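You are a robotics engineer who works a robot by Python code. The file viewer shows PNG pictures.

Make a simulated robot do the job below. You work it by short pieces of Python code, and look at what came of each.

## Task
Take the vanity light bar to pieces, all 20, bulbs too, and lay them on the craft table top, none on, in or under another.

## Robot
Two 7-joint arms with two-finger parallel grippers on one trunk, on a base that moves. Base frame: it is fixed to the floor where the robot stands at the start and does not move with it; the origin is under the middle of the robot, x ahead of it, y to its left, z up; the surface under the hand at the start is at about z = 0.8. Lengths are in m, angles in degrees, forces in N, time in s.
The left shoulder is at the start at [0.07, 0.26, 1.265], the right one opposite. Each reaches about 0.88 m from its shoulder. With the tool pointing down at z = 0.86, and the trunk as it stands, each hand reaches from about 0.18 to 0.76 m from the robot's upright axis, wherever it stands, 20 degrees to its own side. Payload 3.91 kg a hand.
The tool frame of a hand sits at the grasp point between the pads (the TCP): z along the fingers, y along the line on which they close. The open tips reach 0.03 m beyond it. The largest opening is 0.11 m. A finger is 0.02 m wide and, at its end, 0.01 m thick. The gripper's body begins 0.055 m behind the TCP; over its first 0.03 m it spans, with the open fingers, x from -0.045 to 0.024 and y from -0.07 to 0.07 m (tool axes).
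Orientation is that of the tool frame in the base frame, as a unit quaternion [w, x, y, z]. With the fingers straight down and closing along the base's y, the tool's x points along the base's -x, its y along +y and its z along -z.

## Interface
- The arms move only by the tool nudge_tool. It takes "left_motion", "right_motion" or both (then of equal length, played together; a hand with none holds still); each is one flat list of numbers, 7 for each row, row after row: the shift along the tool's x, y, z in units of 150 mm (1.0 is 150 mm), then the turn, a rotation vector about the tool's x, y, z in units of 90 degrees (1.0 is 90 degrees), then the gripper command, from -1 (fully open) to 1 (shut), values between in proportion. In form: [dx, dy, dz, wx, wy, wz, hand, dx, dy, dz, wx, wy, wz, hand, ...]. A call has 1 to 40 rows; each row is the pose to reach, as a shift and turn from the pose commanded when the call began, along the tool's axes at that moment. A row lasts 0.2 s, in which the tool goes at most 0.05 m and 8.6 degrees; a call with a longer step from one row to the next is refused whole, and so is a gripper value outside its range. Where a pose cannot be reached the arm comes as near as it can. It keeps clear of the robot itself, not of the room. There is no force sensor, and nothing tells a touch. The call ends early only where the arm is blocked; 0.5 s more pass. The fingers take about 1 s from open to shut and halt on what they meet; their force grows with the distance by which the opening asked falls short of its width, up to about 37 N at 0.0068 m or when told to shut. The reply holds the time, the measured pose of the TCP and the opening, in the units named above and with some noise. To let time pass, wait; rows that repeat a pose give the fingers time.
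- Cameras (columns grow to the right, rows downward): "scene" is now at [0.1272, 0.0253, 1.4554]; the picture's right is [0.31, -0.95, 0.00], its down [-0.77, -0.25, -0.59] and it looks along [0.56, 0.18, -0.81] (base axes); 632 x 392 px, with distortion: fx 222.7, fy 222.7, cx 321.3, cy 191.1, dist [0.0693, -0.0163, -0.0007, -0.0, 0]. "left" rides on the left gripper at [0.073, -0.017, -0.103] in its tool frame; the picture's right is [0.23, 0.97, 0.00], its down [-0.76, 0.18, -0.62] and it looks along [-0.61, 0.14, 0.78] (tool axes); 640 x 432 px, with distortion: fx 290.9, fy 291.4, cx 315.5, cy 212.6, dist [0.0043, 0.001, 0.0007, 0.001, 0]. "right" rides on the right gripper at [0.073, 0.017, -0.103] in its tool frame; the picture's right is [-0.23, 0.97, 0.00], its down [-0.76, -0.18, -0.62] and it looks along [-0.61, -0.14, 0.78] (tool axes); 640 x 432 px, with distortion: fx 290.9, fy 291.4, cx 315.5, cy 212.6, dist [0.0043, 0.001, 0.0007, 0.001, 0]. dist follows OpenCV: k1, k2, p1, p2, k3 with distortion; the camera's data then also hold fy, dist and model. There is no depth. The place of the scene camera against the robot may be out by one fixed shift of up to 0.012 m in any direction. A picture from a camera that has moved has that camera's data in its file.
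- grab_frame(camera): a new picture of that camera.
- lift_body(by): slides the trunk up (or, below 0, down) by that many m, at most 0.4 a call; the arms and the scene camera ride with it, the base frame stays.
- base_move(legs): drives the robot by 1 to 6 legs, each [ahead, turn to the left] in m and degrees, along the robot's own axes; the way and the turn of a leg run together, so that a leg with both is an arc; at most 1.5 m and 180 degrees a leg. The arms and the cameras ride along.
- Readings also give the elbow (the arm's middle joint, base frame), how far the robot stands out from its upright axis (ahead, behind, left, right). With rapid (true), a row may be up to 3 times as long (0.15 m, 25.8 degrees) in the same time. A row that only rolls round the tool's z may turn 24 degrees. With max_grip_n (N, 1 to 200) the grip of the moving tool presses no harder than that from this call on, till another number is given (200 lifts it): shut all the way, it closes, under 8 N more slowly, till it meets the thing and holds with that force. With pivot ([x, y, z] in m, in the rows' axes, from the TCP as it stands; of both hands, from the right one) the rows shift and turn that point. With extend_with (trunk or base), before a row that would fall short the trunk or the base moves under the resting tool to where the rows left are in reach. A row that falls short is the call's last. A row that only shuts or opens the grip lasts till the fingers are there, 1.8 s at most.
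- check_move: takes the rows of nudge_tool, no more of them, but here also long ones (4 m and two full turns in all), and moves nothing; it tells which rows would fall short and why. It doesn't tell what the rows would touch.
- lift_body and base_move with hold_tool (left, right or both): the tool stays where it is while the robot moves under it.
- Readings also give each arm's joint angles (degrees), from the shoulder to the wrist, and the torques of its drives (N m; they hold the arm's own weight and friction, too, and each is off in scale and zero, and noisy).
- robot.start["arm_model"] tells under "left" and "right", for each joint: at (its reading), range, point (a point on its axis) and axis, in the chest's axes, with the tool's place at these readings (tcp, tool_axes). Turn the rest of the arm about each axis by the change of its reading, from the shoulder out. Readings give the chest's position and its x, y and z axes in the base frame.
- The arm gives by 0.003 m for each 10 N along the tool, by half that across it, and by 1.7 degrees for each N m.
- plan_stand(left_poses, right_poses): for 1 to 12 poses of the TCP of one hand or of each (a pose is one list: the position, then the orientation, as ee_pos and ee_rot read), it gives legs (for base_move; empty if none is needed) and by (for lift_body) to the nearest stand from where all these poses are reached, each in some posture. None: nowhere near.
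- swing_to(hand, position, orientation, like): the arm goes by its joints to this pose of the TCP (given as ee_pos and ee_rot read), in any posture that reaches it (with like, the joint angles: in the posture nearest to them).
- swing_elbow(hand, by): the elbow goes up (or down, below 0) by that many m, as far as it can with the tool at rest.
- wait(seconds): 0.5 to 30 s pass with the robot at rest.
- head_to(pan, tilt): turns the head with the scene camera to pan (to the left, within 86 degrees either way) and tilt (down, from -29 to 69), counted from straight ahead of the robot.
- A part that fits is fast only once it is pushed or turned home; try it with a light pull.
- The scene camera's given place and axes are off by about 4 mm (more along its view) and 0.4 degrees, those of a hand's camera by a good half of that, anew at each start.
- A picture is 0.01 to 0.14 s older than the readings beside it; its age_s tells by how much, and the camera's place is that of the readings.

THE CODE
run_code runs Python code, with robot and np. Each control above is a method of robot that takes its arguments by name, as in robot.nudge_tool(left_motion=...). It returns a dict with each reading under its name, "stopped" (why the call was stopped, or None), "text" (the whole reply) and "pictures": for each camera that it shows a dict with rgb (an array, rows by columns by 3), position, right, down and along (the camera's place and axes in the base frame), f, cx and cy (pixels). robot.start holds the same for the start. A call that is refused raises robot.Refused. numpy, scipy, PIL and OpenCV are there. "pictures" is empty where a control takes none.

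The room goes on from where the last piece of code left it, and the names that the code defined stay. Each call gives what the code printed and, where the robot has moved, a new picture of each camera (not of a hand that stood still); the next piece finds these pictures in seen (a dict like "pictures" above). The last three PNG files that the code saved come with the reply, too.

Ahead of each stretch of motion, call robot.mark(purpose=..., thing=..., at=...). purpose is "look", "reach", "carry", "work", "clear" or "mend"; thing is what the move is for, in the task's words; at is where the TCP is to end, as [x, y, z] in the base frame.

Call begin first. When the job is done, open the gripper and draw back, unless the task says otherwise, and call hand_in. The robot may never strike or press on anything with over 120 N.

Request:
begin()

```text
The code runs in /workdir/runs/start0.
time_s: 0.0
left_ee_pos: [0.5286, 0.3478, 1.1492]
left_ee_rot: [0.0, 0.001, 1.0, 0.0]
left_grip_width: 0.1101
left_joint angles: [123.4, 40.7, -116.3, 97.3, -83.6, 24.1, 142.1]
left_joint torques: [17.99, -7.56, 5.88, -1.59, 0.18, 0.14, -0.26]
left_elbow: [0.3337, 0.486, 1.4188]
right_ee_pos: [0.5803, -0.1958, 1.094]
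right_ee_rot: [0.0, 0.001, 1.0, 0.0]
right_grip_width: 0.11
right_joint angles: [108.5, 21.6, -105.0, 84.7, -83.6, 17.8, 151.9]
right_joint torques: [16.12, -0.02, 7.14, 0.45, -0.11, 0.02, -0.33]
right_elbow: [0.416, -0.3715, 1.3736]
trunk travel left (down, up): [-0.775, 0.165]
robot x, y, heading: [-0.0005, 0.0007, 0.1]
stands out: [0.631, 0.284, 0.567, 0.448]
chest position: [-0.0004, -0.0011, 1.2651]
chest axes: [[1.0, 0.0, -0.0002], [0.0, 1.0, -0.0001], [0.0002, 0.0001, 1.0]]
head pan, tilt: [18.1, 54.1]
at 0 s; pictures: scene, right, left
```

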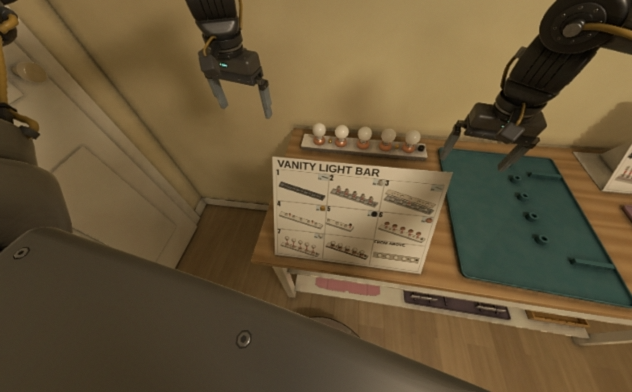

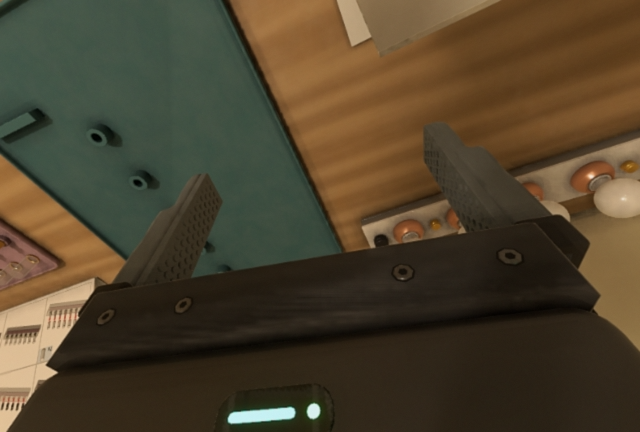

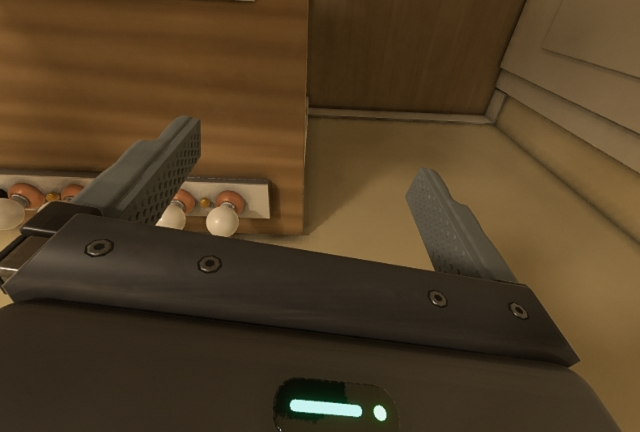

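```python
import numpy as np, cv2, json
from PIL import Image
st=robot.start
print(st.keys())
for k,v in st.items():
    if k not in('pictures','text'): print(k, v)
for c,p in st['pictures'].items():
    print(c,{k:(v if k!='rgb' else v.shape) for k,v in p.items()})
def save(img,name,box=None,s=3):
    a=img
    if box: a=a[box[1]:box[3],box[0]:box[2]]
    a=cv2.resize(a,None,fx=s,fy=s,interpolation=cv2.INTER_CUBIC)
    Image.fromarray(a).save(name)
sc=st['pictures']['scene']['rgb']
save(sc,'a.png',(260,145,460,285),6)
save(sc,'b.png',(280,105,450,175),7)
save(sc,'c.png',None,2)
```

```text
dict_keys(['stopped', 'text', 'time_s', 'left_ee_pos', 'left_ee_rot', 'left_grip_width', 'left_joint angles', 'left_joint torques', 'left_elbow', 'right_ee_pos', 'right_ee_rot', 'right_grip_width', 'right_joint angles', 'right_joint torques', 'right_elbow', 'trunk travel left (down, up)', 'robot x, y, heading', 'stands out', 'chest position', 'chest axes', 'head pan, tilt', 'pictures', 'arm_model'])
stopped None
time_s 0.0
left_ee_pos [0.5286, 0.3478, 1.1492]
left_ee_rot [0.0, 0.001, 1.0, 0.0]
left_grip_width 0.1101
left_joint angles [123.4, 40.7, -116.3, 97.3, -83.6, 24.1, 142.1]
left_joint torques [17.99, -7.56, 5.88, -1.59, 0.18, 0.14, -0.26]
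left_elbow [0.3337, 0.486, 1.4188]
right_ee_pos [0.5803, -0.1958, 1.094]
right_ee_rot [0.0, 0.001, 1.0, 0.0]
right_grip_width 0.11
right_joint angles [108.5, 21.6, -105.0, 84.7, -83.6, 17.8, 151.9]
right_joint torques [16.12, -0.02, 7.14, 0.45, -0.11, 0.02, -0.33]
right_elbow [0.416, -0.3715, 1.3736]
trunk travel left (down, up) [-0.775, 0.165]
robot x, y, heading [-0.0005, 0.0007, 0.1]
stands out [0.631, 0.284, 0.567, 0.448]
chest position [-0.0004, -0.0011, 1.2651]
chest axes [[1.0, 0.0, -0.0002], [0.0, 1.0, -0.0001], [0.0002, 0.0001, 1.0]]
head pan, tilt [18.1, 54.1]
arm_model {'left': {'at': [123.39, 40.72, -116.31, 97.32, -83.65, 24.06, 142.14], 'range': [[-66.0, 170.0], [-23.0, 147.0], [-147.0, 147.0], [2.0, 144.0], [-84.0, 84.0], [-115.0, 115.0], [-172.0, 172.0]], 'point': [[0.0697, 0.1877, 0.0001], [0.0697, 0.2601, 0.0001], [0.1416, 0.3341, 0.0475], [0.3319, 0.4858, 0.1565], [0.5041, 0.3275, 0.1457], [0.529, 0.3469, 0.0749], [0.529, 0.3469, 0.0199]], 'axis': [[0.0, -1.0, -0.0001], [-0.5505, -0.0001, 0.8348], [-0.6328, -0.6523, -0.4173], [0.2521, 0.336, -0.9075], [-0.7209, -0.5604, -0.4077], [-0.6137, 0.7896, -0.0001], [-0.0002, 0.0, 1.0]], 'slides': [False, False, False, False, False, False, False], 'tcp': [0.529, 0.3469, -0.1151], 'tool_axes': [[-1.0, 0.0, -0.0002], [0.0, 1.0, 0.0], [0.0002, 0.0, -1.0]]}, 'right': {'at': [108.49, 21.59, -105.01, 84.74, -83.65, 17.8, 151.88], 'range': [[-66.0, 170.0], [-23.0, 147.0], [-147.0, 147.0], [2.0, 144.0], [-84.0, 84.0], [-115.0, 115.0], [-172.0, 172.0]], 'point': [[0.0697, -0.1879, 0.0001], [0.0697, -0.2602, 0.0001], [0.1698, -0.302, 0.0336], [0.4164, -0.3716, 0.1076], [0.5581, -0.1858, 0.0927], [0.579, -0.197, 0.0188], [0.579, -0.197, -0.0362]], 'axis': [[0.0, -1.0, -0.0001], [0.3173, 0.0001, -0.9483], [0.8818, -0.368,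 0.295], [-0.2161, 0.2407, 0.9462], [0.8396, -0.4488, 0.3059], [0.4713, 0.8819, 0.0002], [0.0002, 0.0001, -1.0]], 'slides': [False, False, False, False, False, False, False], 'tcp': [0.5791, -0.197, -0.1712], 'tool_axes': [[-1.0, 0.0001, -0.0002], [0.0001, 1.0, 0.0001], [0.0002, 0.0001, -1.0]]}}
scene {'position': array([0.1272, 0.0253, 1.4554]), 'right': array([ 0.3111, -0.9504,  0.    ]), 'down': array([-0.7695, -0.2519, -0.5869]), 'along': array([ 0.5578,  0.1826, -0.8097]), 'f': 222.7, 'cx': 321.3, 'cy': 191.1, 'fy': 222.7, 'dist': array([ 0.0693, -0.0163, -0.0007, -0.    ,  0.    ]), 'model': 'radial', 'age_s': 0.026, 'rgb': (392, 632, 3)}
right {'position': array([ 0.5063, -0.18  ,  1.1962]), 'right': array([0.2261, 0.9741, 0.0013]), 'down': array([ 0.761 , -0.1775,  0.624 ]), 'along': array([ 0.6081, -0.1401, -0.7815]), 'f': 290.9, 'cx': 315.5, 'cy': 212.6, 'fy': 291.4, 'dist': array([0.0043, 0.001 , 0.0007, 0.001 , 0.    ]), 'model': 'radial', 'age_s': 0.024, 'rgb': (432, 640, 3)}
left {'position': array([0.4575, 0.3297, 1.2538]), 'right': array([-2.265e-01,  9.740e-01,  5.000e-04]), 'down': array([0.7624, 0.177 , 0.6225]), 'along': array([ 0.6062,  0.1414, -0.7826]), 'f': 290.9, 'cx': 315.5, 'cy': 212.6, 'fy': 291.4, 'dist': array([0.0043, 0.001 , 0.0007, 0.001 , 0.    ]), 'model': 'radial', 'age_s': 0.047, 'rgb': (432, 640, 3)}
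at 0 s; pictures: a.png, b.png, c.png
```

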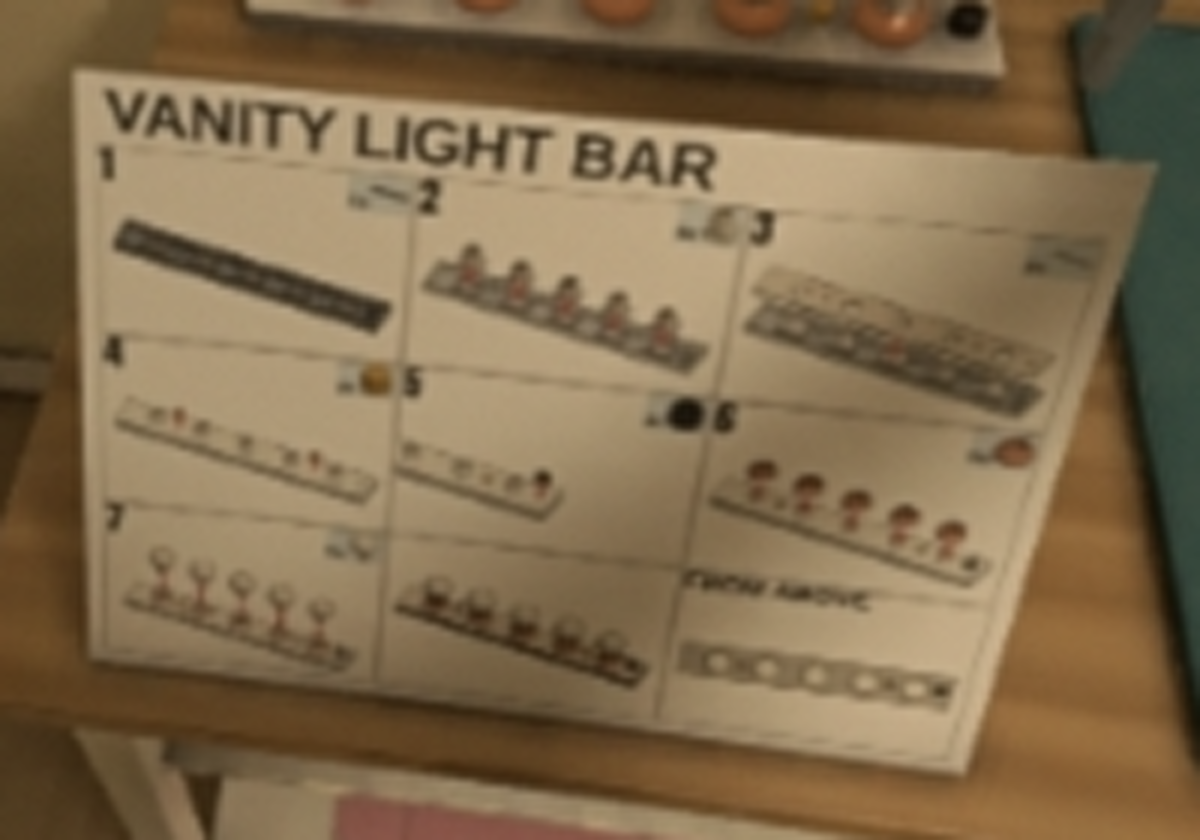

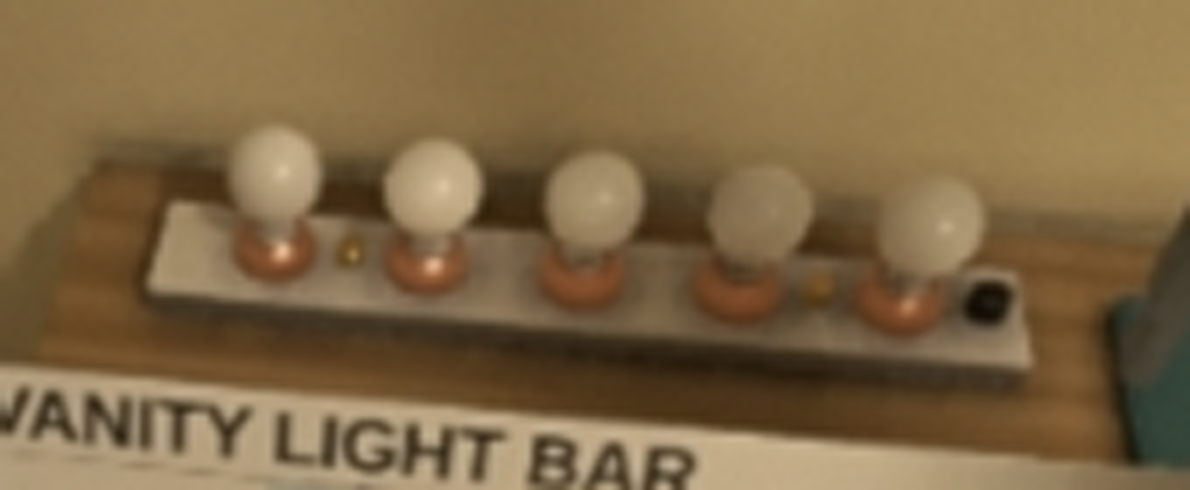

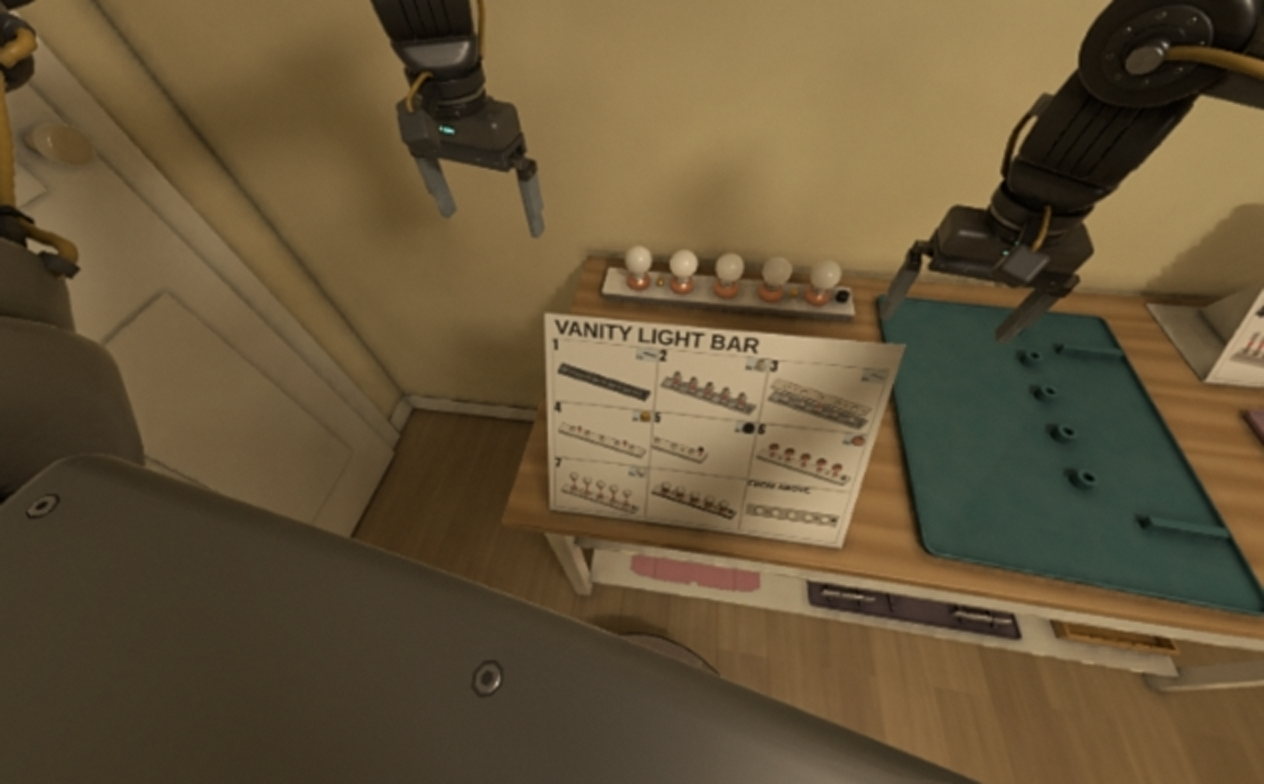

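```python
save(st['pictures']['left']['rgb'],'a.png',(0,100,320,260),4)
save(st['pictures']['right']['rgb'],'b.png',(340,120,640,270),4)
P0=st['pictures']
robot.mark(purpose="look",thing="craft table top",at=st['right_ee_pos'])
r=robot.head_to(pan=-35,tilt=45)
print(r['text'])
```

```text
time_s: 1.6
left_ee_pos: [0.5286, 0.3478, 1.1492]
left_ee_rot: [0.0, 0.001, 1.0, 0.0]
left_grip_width: 0.1101
left_joint angles: [123.4, 40.7, -116.3, 97.3, -83.6, 24.1, 142.1]
left_joint torques: [18.35, -7.26, 5.28, -1.8, 0.02, 0.07, -0.24]
left_elbow: [0.3337, 0.486, 1.4188]
right_ee_pos: [0.5803, -0.1958, 1.094]
right_ee_rot: [0.0, 0.001, 1.0, 0.0]
right_grip_width: 0.11
right_joint angles: [108.5, 21.6, -105.0, 84.7, -83.6, 17.8, 151.9]
right_joint torques: [16.07, -0.12, 7.05, 0.47, -0.11, 0.01, -0.32]
right_elbow: [0.416, -0.3715, 1.3736]
trunk travel left (down, up): [-0.775, 0.165]
robot x, y, heading: [-0.0005, 0.0007, 0.1]
stands out: [0.631, 0.284, 0.567, 0.448]
chest position: [-0.0004, -0.0011, 1.2651]
chest axes: [[1.0, 0.0, -0.0002], [0.0, 1.0, -0.0001], [0.0002, 0.0001, 1.0]]
head pan, tilt: [-35.1, 45.1]
at 2 s; pictures: scene, a.png, b.png
```

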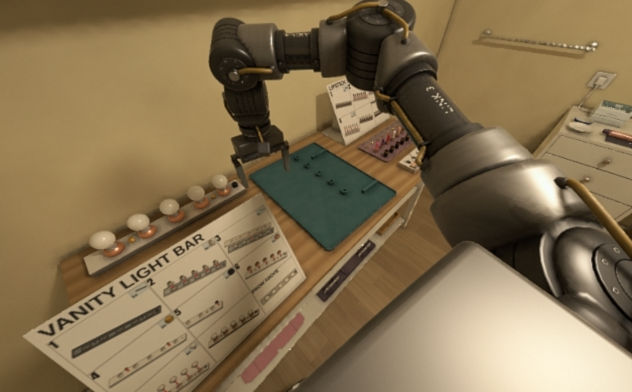

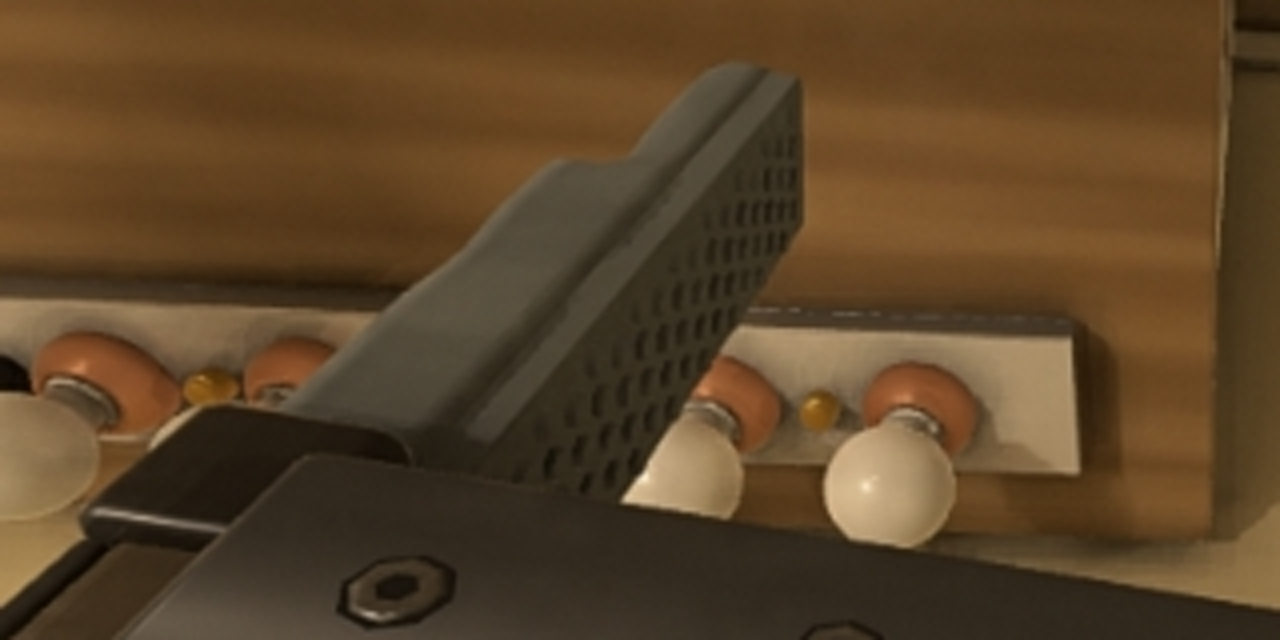

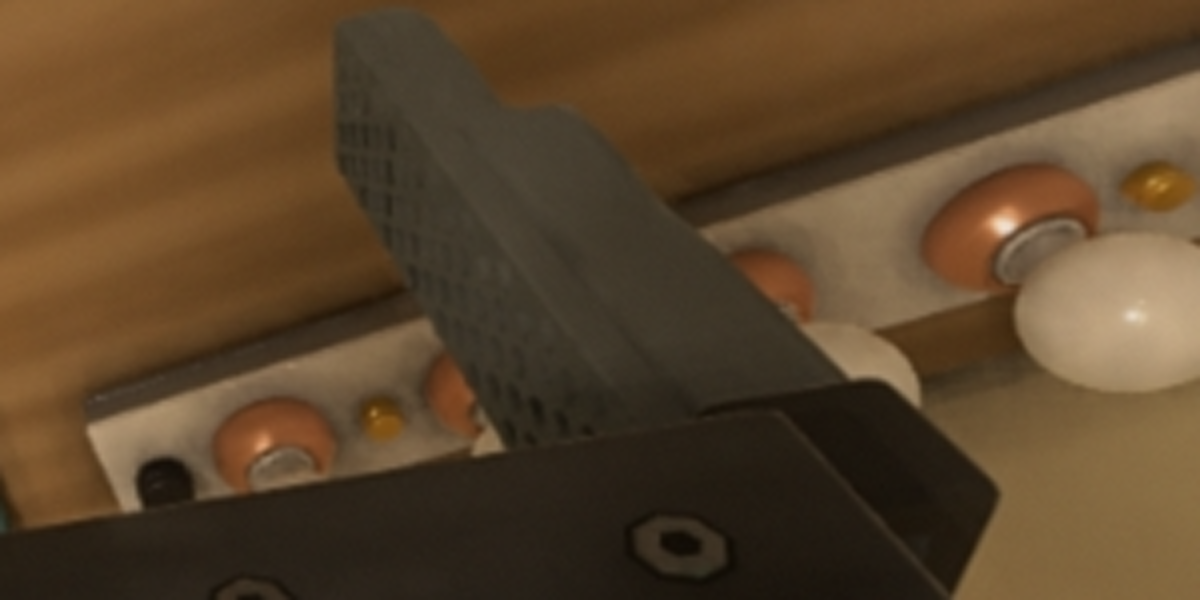

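```python
P1=seen['scene']
save(P1['rgb'],'a.png',(220,60,440,260),5)
save(P1['rgb'],'b.png',(20,160,320,392),4)
def K(p): return np.array([[p['f'],0,p['cx']],[0,p.get('fy',p['f']),p['cy']],[0,0,1.]])
def Rm(p): return np.array([p['right'],p['down'],p['along']],float)
def ray(p,u,v):
    x=cv2.undistortPoints(np.array([[[u,v]]],float),K(p),np.array(p['dist'],float))[0,0]
    d=Rm(p).T@np.array([x[0],x[1],1]); return np.array(p['position'],float),d/np.linalg.norm(d)
def onz(p,u,v,z):
    o,d=ray(p,u,v); return o+d*(z-o[2])/d[2]
def proj(p,X):
    X=np.atleast_2d(np.array(X,float)); c=(Rm(p)@(X-p['position']).T).T
    uv,_=cv2.projectPoints(c,np.zeros(3),np.zeros(3),K(p),np.array(p['dist'],float)); return uv[:,0]
def tri(obs):
    A=np.zeros((3,3));b=np.zeros(3)
    for p,u,v in obs:
        o,d=ray(p,u,v);M=np.eye(3)-np.outer(d,d);A+=M;b+=M@o
    X=np.linalg.solve(A,b)
    return X,[np.round(proj(p,X)[0]-[u,v],1) for p,u,v in obs]
np.set_printoptions(precision=4,suppress=True,linewidth=160)
def px(box,s,x,y): return (box[0]+(x+.5)/s-.5, box[1]+(y+.5)/s-.5)
S,L,R=P0['scene'],P0['left'],P0['right']
bs=(280,105);bl=(0,100);br=(340,120)
print('bulb1',tri([(S,*px(bs,7,275,173)),(L,*px(bl,4,889,485))]))
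print('bulb4?',tri([(S,*px(bs,7,760,214)),(R,*px(br,4,860,370))]))
print('bulb2',tri([(S,*px(bs,7,433,187)),(R,*px(br,4,1135,310))]))
print('nut1',tri([(S,*px(bs,7,350,250)),(L,*px(bl,4,820,410)),(R,*px(br,4,1157,185))]))
print('nut2',tri([(S,*px(bs,7,820,290)),(L,*px(bl,4,211,387)),(R,*px(br,4,381,418))]))
print('knob',tri([(S,*px(bs,7,987,301)),(R,*px(br,4,165,482))]))
print('cover FL',tri([(S,*px(bs,7,147,288)),(L,*px(bl,4,1072,338))]))
print('cover BL',tri([(S,*px(bs,7,172,202)),(L,*px(bl,4,1080,473))]))
print('cover FR',tri([(S,*px(bs,7,1031,366)),(R,*px(br,4,88,425))]))
print('table BL',tri([(S,*px(bs,7,100,162)),(L,*px(bl,4,1212,540))]))
```

```text
bulb1 (array([0.7853, 0.2513, 0.8978]), [array([-0.2,  0.3]), array([-0.4,  0.8])])
bulb4? (array([ 0.7223, -0.0012,  0.9844]), [array([-0. ,  0.4]), array([0.6, 1.2])])
bulb2 (array([0.8231, 0.1699, 0.8786]), [array([-0. ,  0.5]), array([0.8, 1.3])])
nut1 (array([0.8082, 0.2081, 0.8324]), [array([1., 1.]), array([1.2, 1.4]), array([ 3.3, -0. ])])
nut2 (array([ 0.857 , -0.0557,  0.8328]), [array([0.9, 0.9]), array([0.6, 1.9]), array([ 2.1, -0.5])])
knob (array([ 0.8951, -0.1461,  0.8162]), [array([0.1, 0.8]), array([1. , 1.6])])
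cover FL (array([0.7363, 0.3118, 0.841 ]), [array([-0.1,  0.1]), array([-0.1,  0.2])])
cover BL (array([0.81  , 0.3245, 0.8403]), [array([-0.1,  0.2]), array([-0.2,  0.4])])
cover FR (array([ 0.8594, -0.1755,  0.808 ]), [array([0.2, 0.7]), array([1. , 1.2])])
table BL (array([0.8661, 0.397 , 0.809 ]), [array([-0.1,  0.2]), array([-0.2,  0.4])])
at 2 s; pictures: a.png, b.png
```

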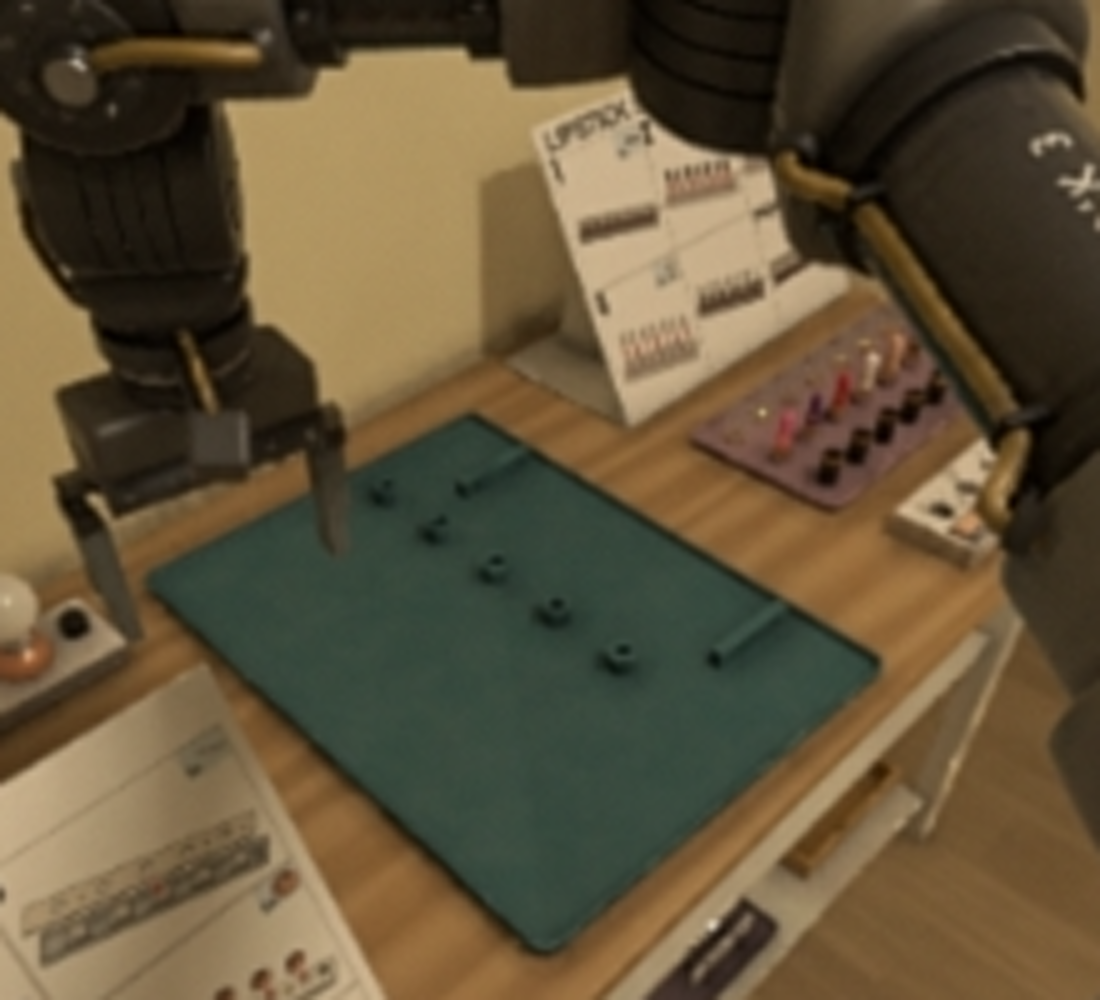

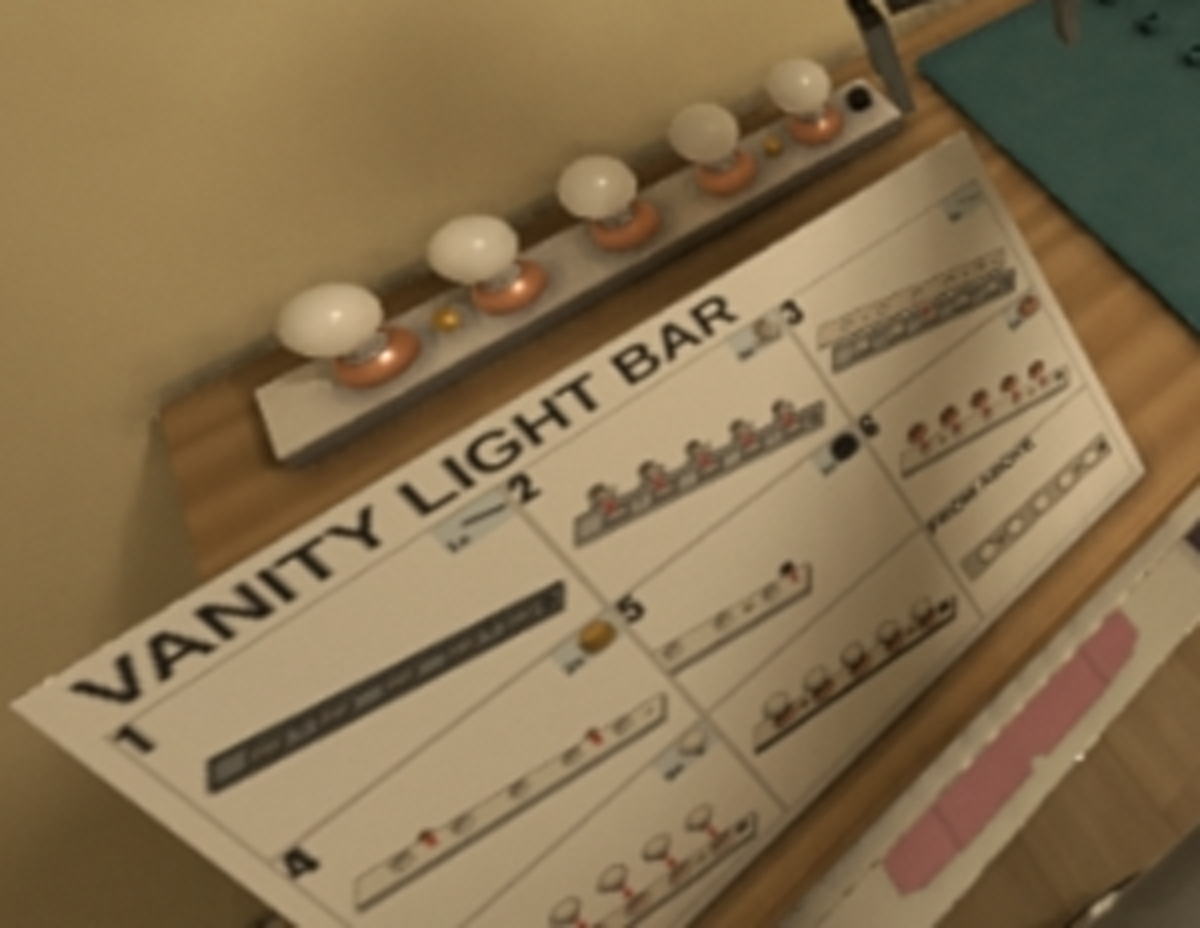

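```python
print('nut1',tri([(L,*px(bl,4,820,410)),(R,*px(br,4,1157,185))]))
print('nut2',tri([(L,*px(bl,4,211,387)),(R,*px(br,4,381,418))]))
def ortho(p,z,x0=0.2,x1=1.2,y0=-1.3,y1=0.5,s=700):
    xs=np.arange(x1,x0,-1/s); ys=np.arange(y1,y0,-1/s)
    X,Y=np.meshgrid(xs,ys,indexing='ij')
    P=np.stack([X.ravel(),Y.ravel(),np.full(X.size,z)],1)
    c=(P-p['position'])@Rm(p).T
    xn=c[:,0]/c[:,2];yn=c[:,1]/c[:,2];r2=xn**2+yn**2
    k1,k2,p1,p2,k3=p['dist']
    f=1+k1*r2+k2*r2**2
    u=(xn*f+2*p1*xn*yn+p2*(r2+2*xn**2))*p['f']+p['cx'];v=(yn*f+p1*(r2+2*yn**2)+2*p2*xn*yn)*p.get('fy',p['f'])+p['cy']
    bad=(c[:,2]<0.02)|(r2>3.5);u[bad]=-10
    im=cv2.remap(p['rgb'],u.reshape(X.shape).astype('f'),v.reshape(X.shape).astype('f'),cv2.INTER_CUBIC)
    return im
def grid(im,x0,x1,y0,y1,s,step=0.1):
    im=im.copy()
    for x in np.arange(np.ceil(x0/step)*step,x1,step):
        r=int(round((x1-x)*s));cv2.line(im,(0,r),(12,r),(0,255,255),1);cv2.putText(im,'%.2f'%x,(14,r+4),0,0.4,(0,255,255),1)
        for y in np.arange(np.ceil(y0/step)*step,y1,step):
            c=int(round((y1-y)*s));cv2.drawMarker(im,(c,r),(0,255,255),cv2.MARKER_CROSS,6,1)
    for y in np.arange(np.ceil(y0/step)*step,y1,step):
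        c=int(round((y1-y)*s));cv2.putText(im,'%.2f'%y,(c-15,12),0,0.4,(0,255,255),1)
    return im
B=(0.2,1.3,-1.3,0.5,700)
Image.fromarray(grid(ortho(S,0.8,*B),*B)).save('a.png')
Image.fromarray(grid(ortho(P1,0.8,*B),*B)).save('b.png')
a=ortho(L,0.8,*B);b=ortho(R,0.8,*B)
a[:,int(0.4*700):]=b[:,int(0.4*700):]
Image.fromarray(grid(a,*B)).save('c.png')
```

```text
nut1 (array([0.808 , 0.2053, 0.8305]), [array([-0.1,  0.4]), array([-0.1, -0.5])])
nut2 (array([ 0.8572, -0.0586,  0.8305]), [array([-0.3,  0.9]), array([-0.2, -1. ])])
at 2 s; pictures: a.png, b.png, c.png
```

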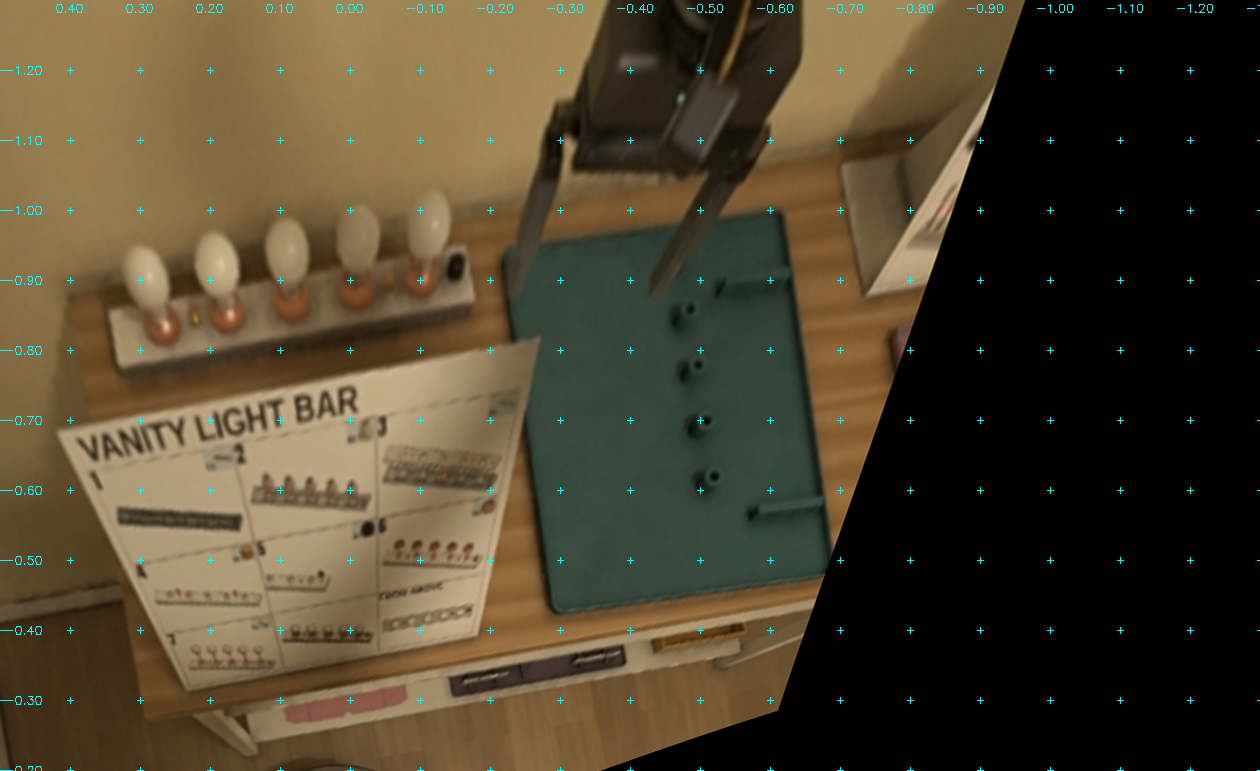

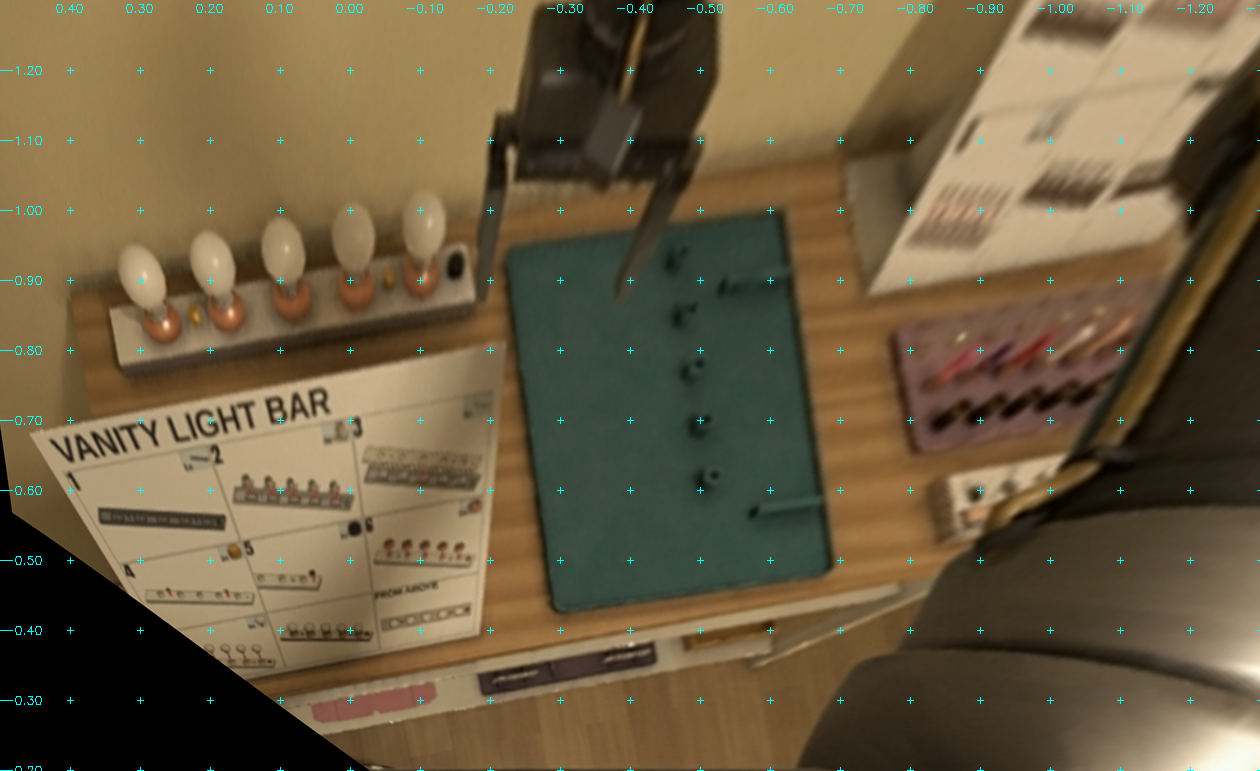

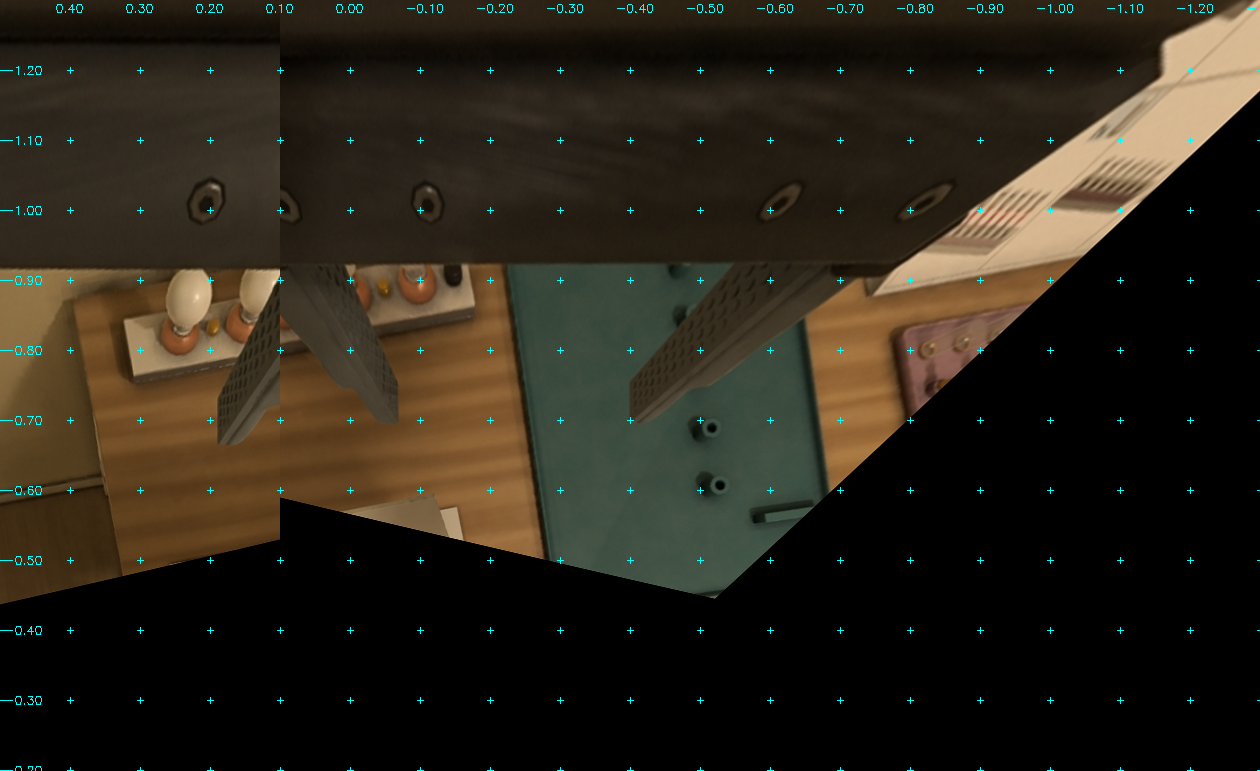

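```python
def avg(cam,n=8):
    fs=[robot.grab_frame(camera=cam) for i in range(n)]
    fs=[f['pictures'][cam] for f in fs]
    p=dict(fs[-1]);p['rgb']=np.clip(np.mean([f['rgb'].astype('f') for f in fs],0)+.5,0,255).astype('uint8');return p
P1=avg('scene',12)
bb=(20,160);ba=(260,145)
TL=tri([(S,*px(ba,6,73,70)),(P1,*px(bb,4,10,706))]);print('TL',TL)
TR=tri([(S,*px(ba,6,1158,163)),(P1,*px(bb,4,962,130)),(R,382,56)]);print('TR',TR)
BR=onz(S,*px(ba,6,966,773),0.8);BL=onz(S,*px(ba,6,90,657),0.8);print(BR,BL)
print('corner floor',onz(S,205,203,0.0),onz(S,178,268,0),onz(S,268,210,0), onz(L,497,124,0),onz(L,310,117,0))
print('leg',onz(S,293,297,0))
save(P1['rgb'],'a.png',(90,280,260,392),7)
save(P1['rgb'],'b.png',(140,200,310,320),7)
```

```text
TL (array([0.483 , 0.2777, 1.0361]), [array([ 0. , -0.2]), array([0.2, 0.2])])
TR (array([ 0.539 , -0.1549,  1.0639]), [array([1.4, 0.8]), array([0.6, 0.4]), array([10.5,  5.3])])
[ 0.3931 -0.1824  0.8   ] [0.3135 0.2336 0.8   ]
corner floor [0.7462 1.1632 0.    ] [0.2795 1.0254 0.    ] [ 0.8362  0.6821 -0.    ] [ 0.7597  1.2244 -0.    ] [0.9153 0.412  0.    ]
leg [0.3393 0.2715 0.    ]
at 2 s; pictures: a.png, b.png
```

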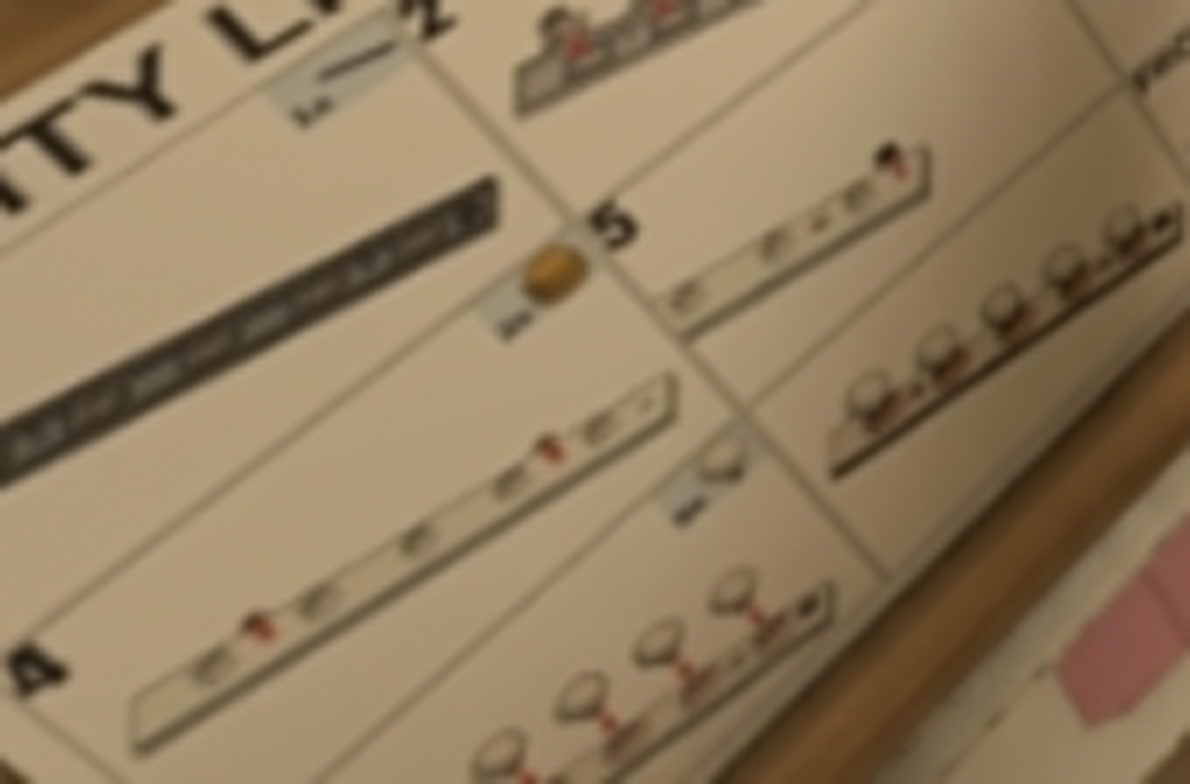

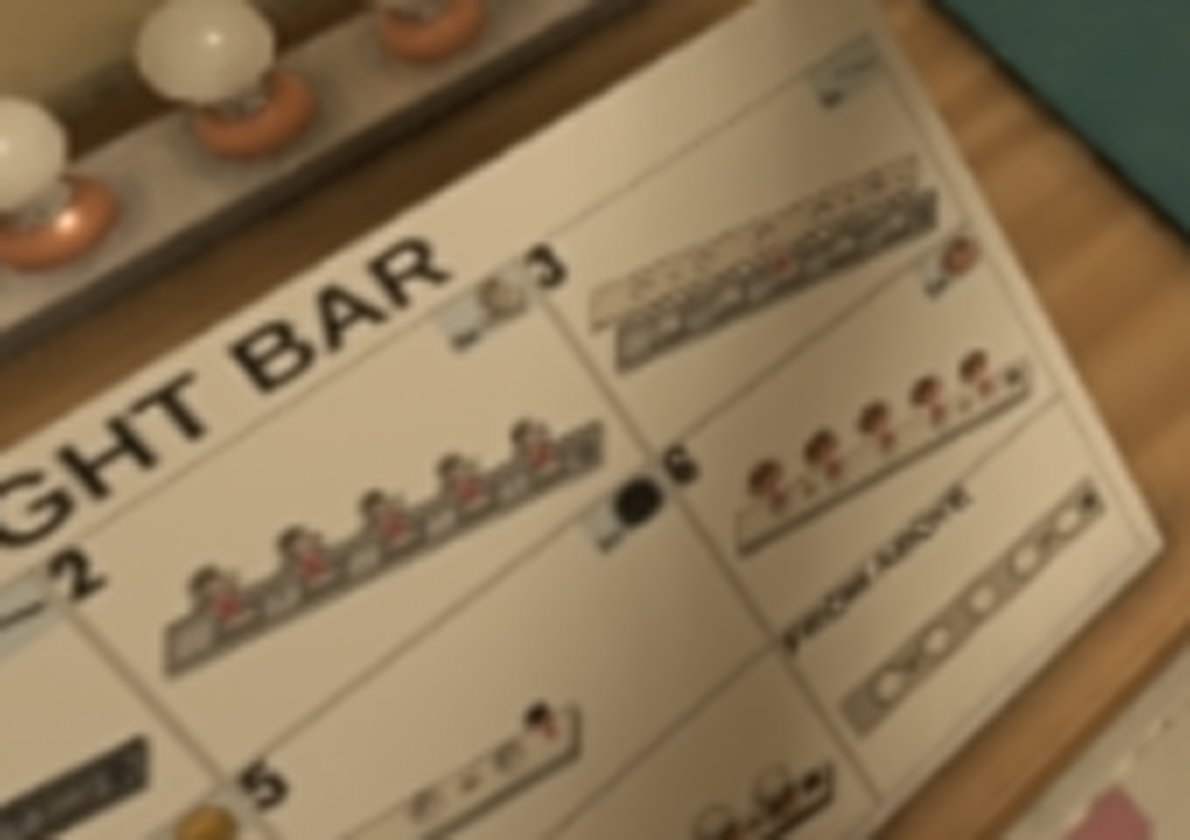

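```python
from scipy.spatial.transform import Rotation as Rot
th=np.arctan2(0.8572-0.808,0.2053+0.0586);print(np.degrees(th))
U=np.array([np.cos(th),np.sin(th),0]);V=np.array([-np.sin(th),np.cos(th),0]);Z=np.array([0,0,1.])
def W(u,v,z): return u*U+v*V+z*Z
def T(X): X=np.array(X);return np.array([X@U,X@V,X[2]])
def quat(Rr): q=Rot.from_matrix(Rr).as_quat();return [q[3],q[0],q[1],q[2]]
def mat(q): return Rot.from_quat([q[1],q[2],q[3],q[0]]).as_matrix()
R0=np.diag([-1.,1,-1])
def ori(yaw=0,lean=0,side=0):
    # yaw about up (0: camera toward robot, closing along the bar); lean: tips away from camera side; side: tips toward tool +y
    return Rot.from_rotvec(Z*(th+np.radians(yaw))).as_matrix()@R0@Rot.from_euler('y',-lean,degrees=True).as_matrix()@Rot.from_euler('x',-side,degrees=True).as_matrix()
print(ori(0,30),ori(0,0,30))
save(S['rgb'],'a.png',(250,240,450,360),6)
for z in (0.15,0.2,0.25,0.3,0.35):
    print(z,[ (np.round(onz(S,u,v,z)[:2],3),round(np.linalg.norm(onz(S,u,v,z)[:2]),3)) for u,v in((312,317),(335,321),(358,336))])
def pose(u,v,z,Rr): return list(map(float,W(u,v,z)))+list(map(float,quat(Rr)))
for u in (0.7,0.76,0.83):
  for nm,a in dict(one=dict(left_poses=[pose(u,0.098,0.88,ori())]),two=dict(left_poses=[pose(u,0.098,0.85,ori())],right_poses=[pose(u,-0.26,0.85,ori())])).items():
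    try:
        r=robot.plan_stand(**a);print(u,nm,r['text'])
    except Exception as e: print(u,nm,e)
```

```text
10.560655066389474
[[-0.8514 -0.1833  0.4915]
 [-0.1587  0.9831  0.0916]
 [-0.5     0.     -0.866 ]] [[-0.9831 -0.1587 -0.0916]
 [-0.1833  0.8514  0.4915]
 [ 0.      0.5    -0.866 ]]
0.15 [(array([0.263, 0.119]), np.float64(0.289)), (array([0.283, 0.004]), np.float64(0.283)), (array([ 0.259, -0.118]), np.float64(0.285))]
0.2 [(array([0.258, 0.116]), np.float64(0.282)), (array([0.277, 0.005]), np.float64(0.277)), (array([ 0.254, -0.113]), np.float64(0.278))]
0.25 [(array([0.253, 0.112]), np.float64(0.276)), (array([0.271, 0.006]), np.float64(0.271)), (array([ 0.249, -0.107]), np.float64(0.271))]
0.3 [(array([0.247, 0.108]), np.float64(0.27)), (array([0.265, 0.006]), np.float64(0.265)), (array([ 0.244, -0.102]), np.float64(0.264))]
0.35 [(array([0.242, 0.105]), np.float64(0.264)), (array([0.259, 0.007]), np.float64(0.259)), (array([ 0.239, -0.096]), np.float64(0.258))]
0.7 one legs: [[0.075, 0.0]]
by: -0.1
0.7 two legs: [[0.0, 45.0], [0.1061, 0.0], [0.0, -45.0]]
by: -0.2
0.76 one legs: [[0.075, 0.0], [0.0, -15.0]]
by: 0.0
0.76 two legs: [[0.0, 45.0], [0.1061, 0.0], [0.0, -45.0]]
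by: -0.2
0.83 one legs: [[0.075, 0.0], [0.0, -30.0]]
by: -0.1
0.83 two legs: None
by: None
at 2 s; pictures: scene, a.png
```

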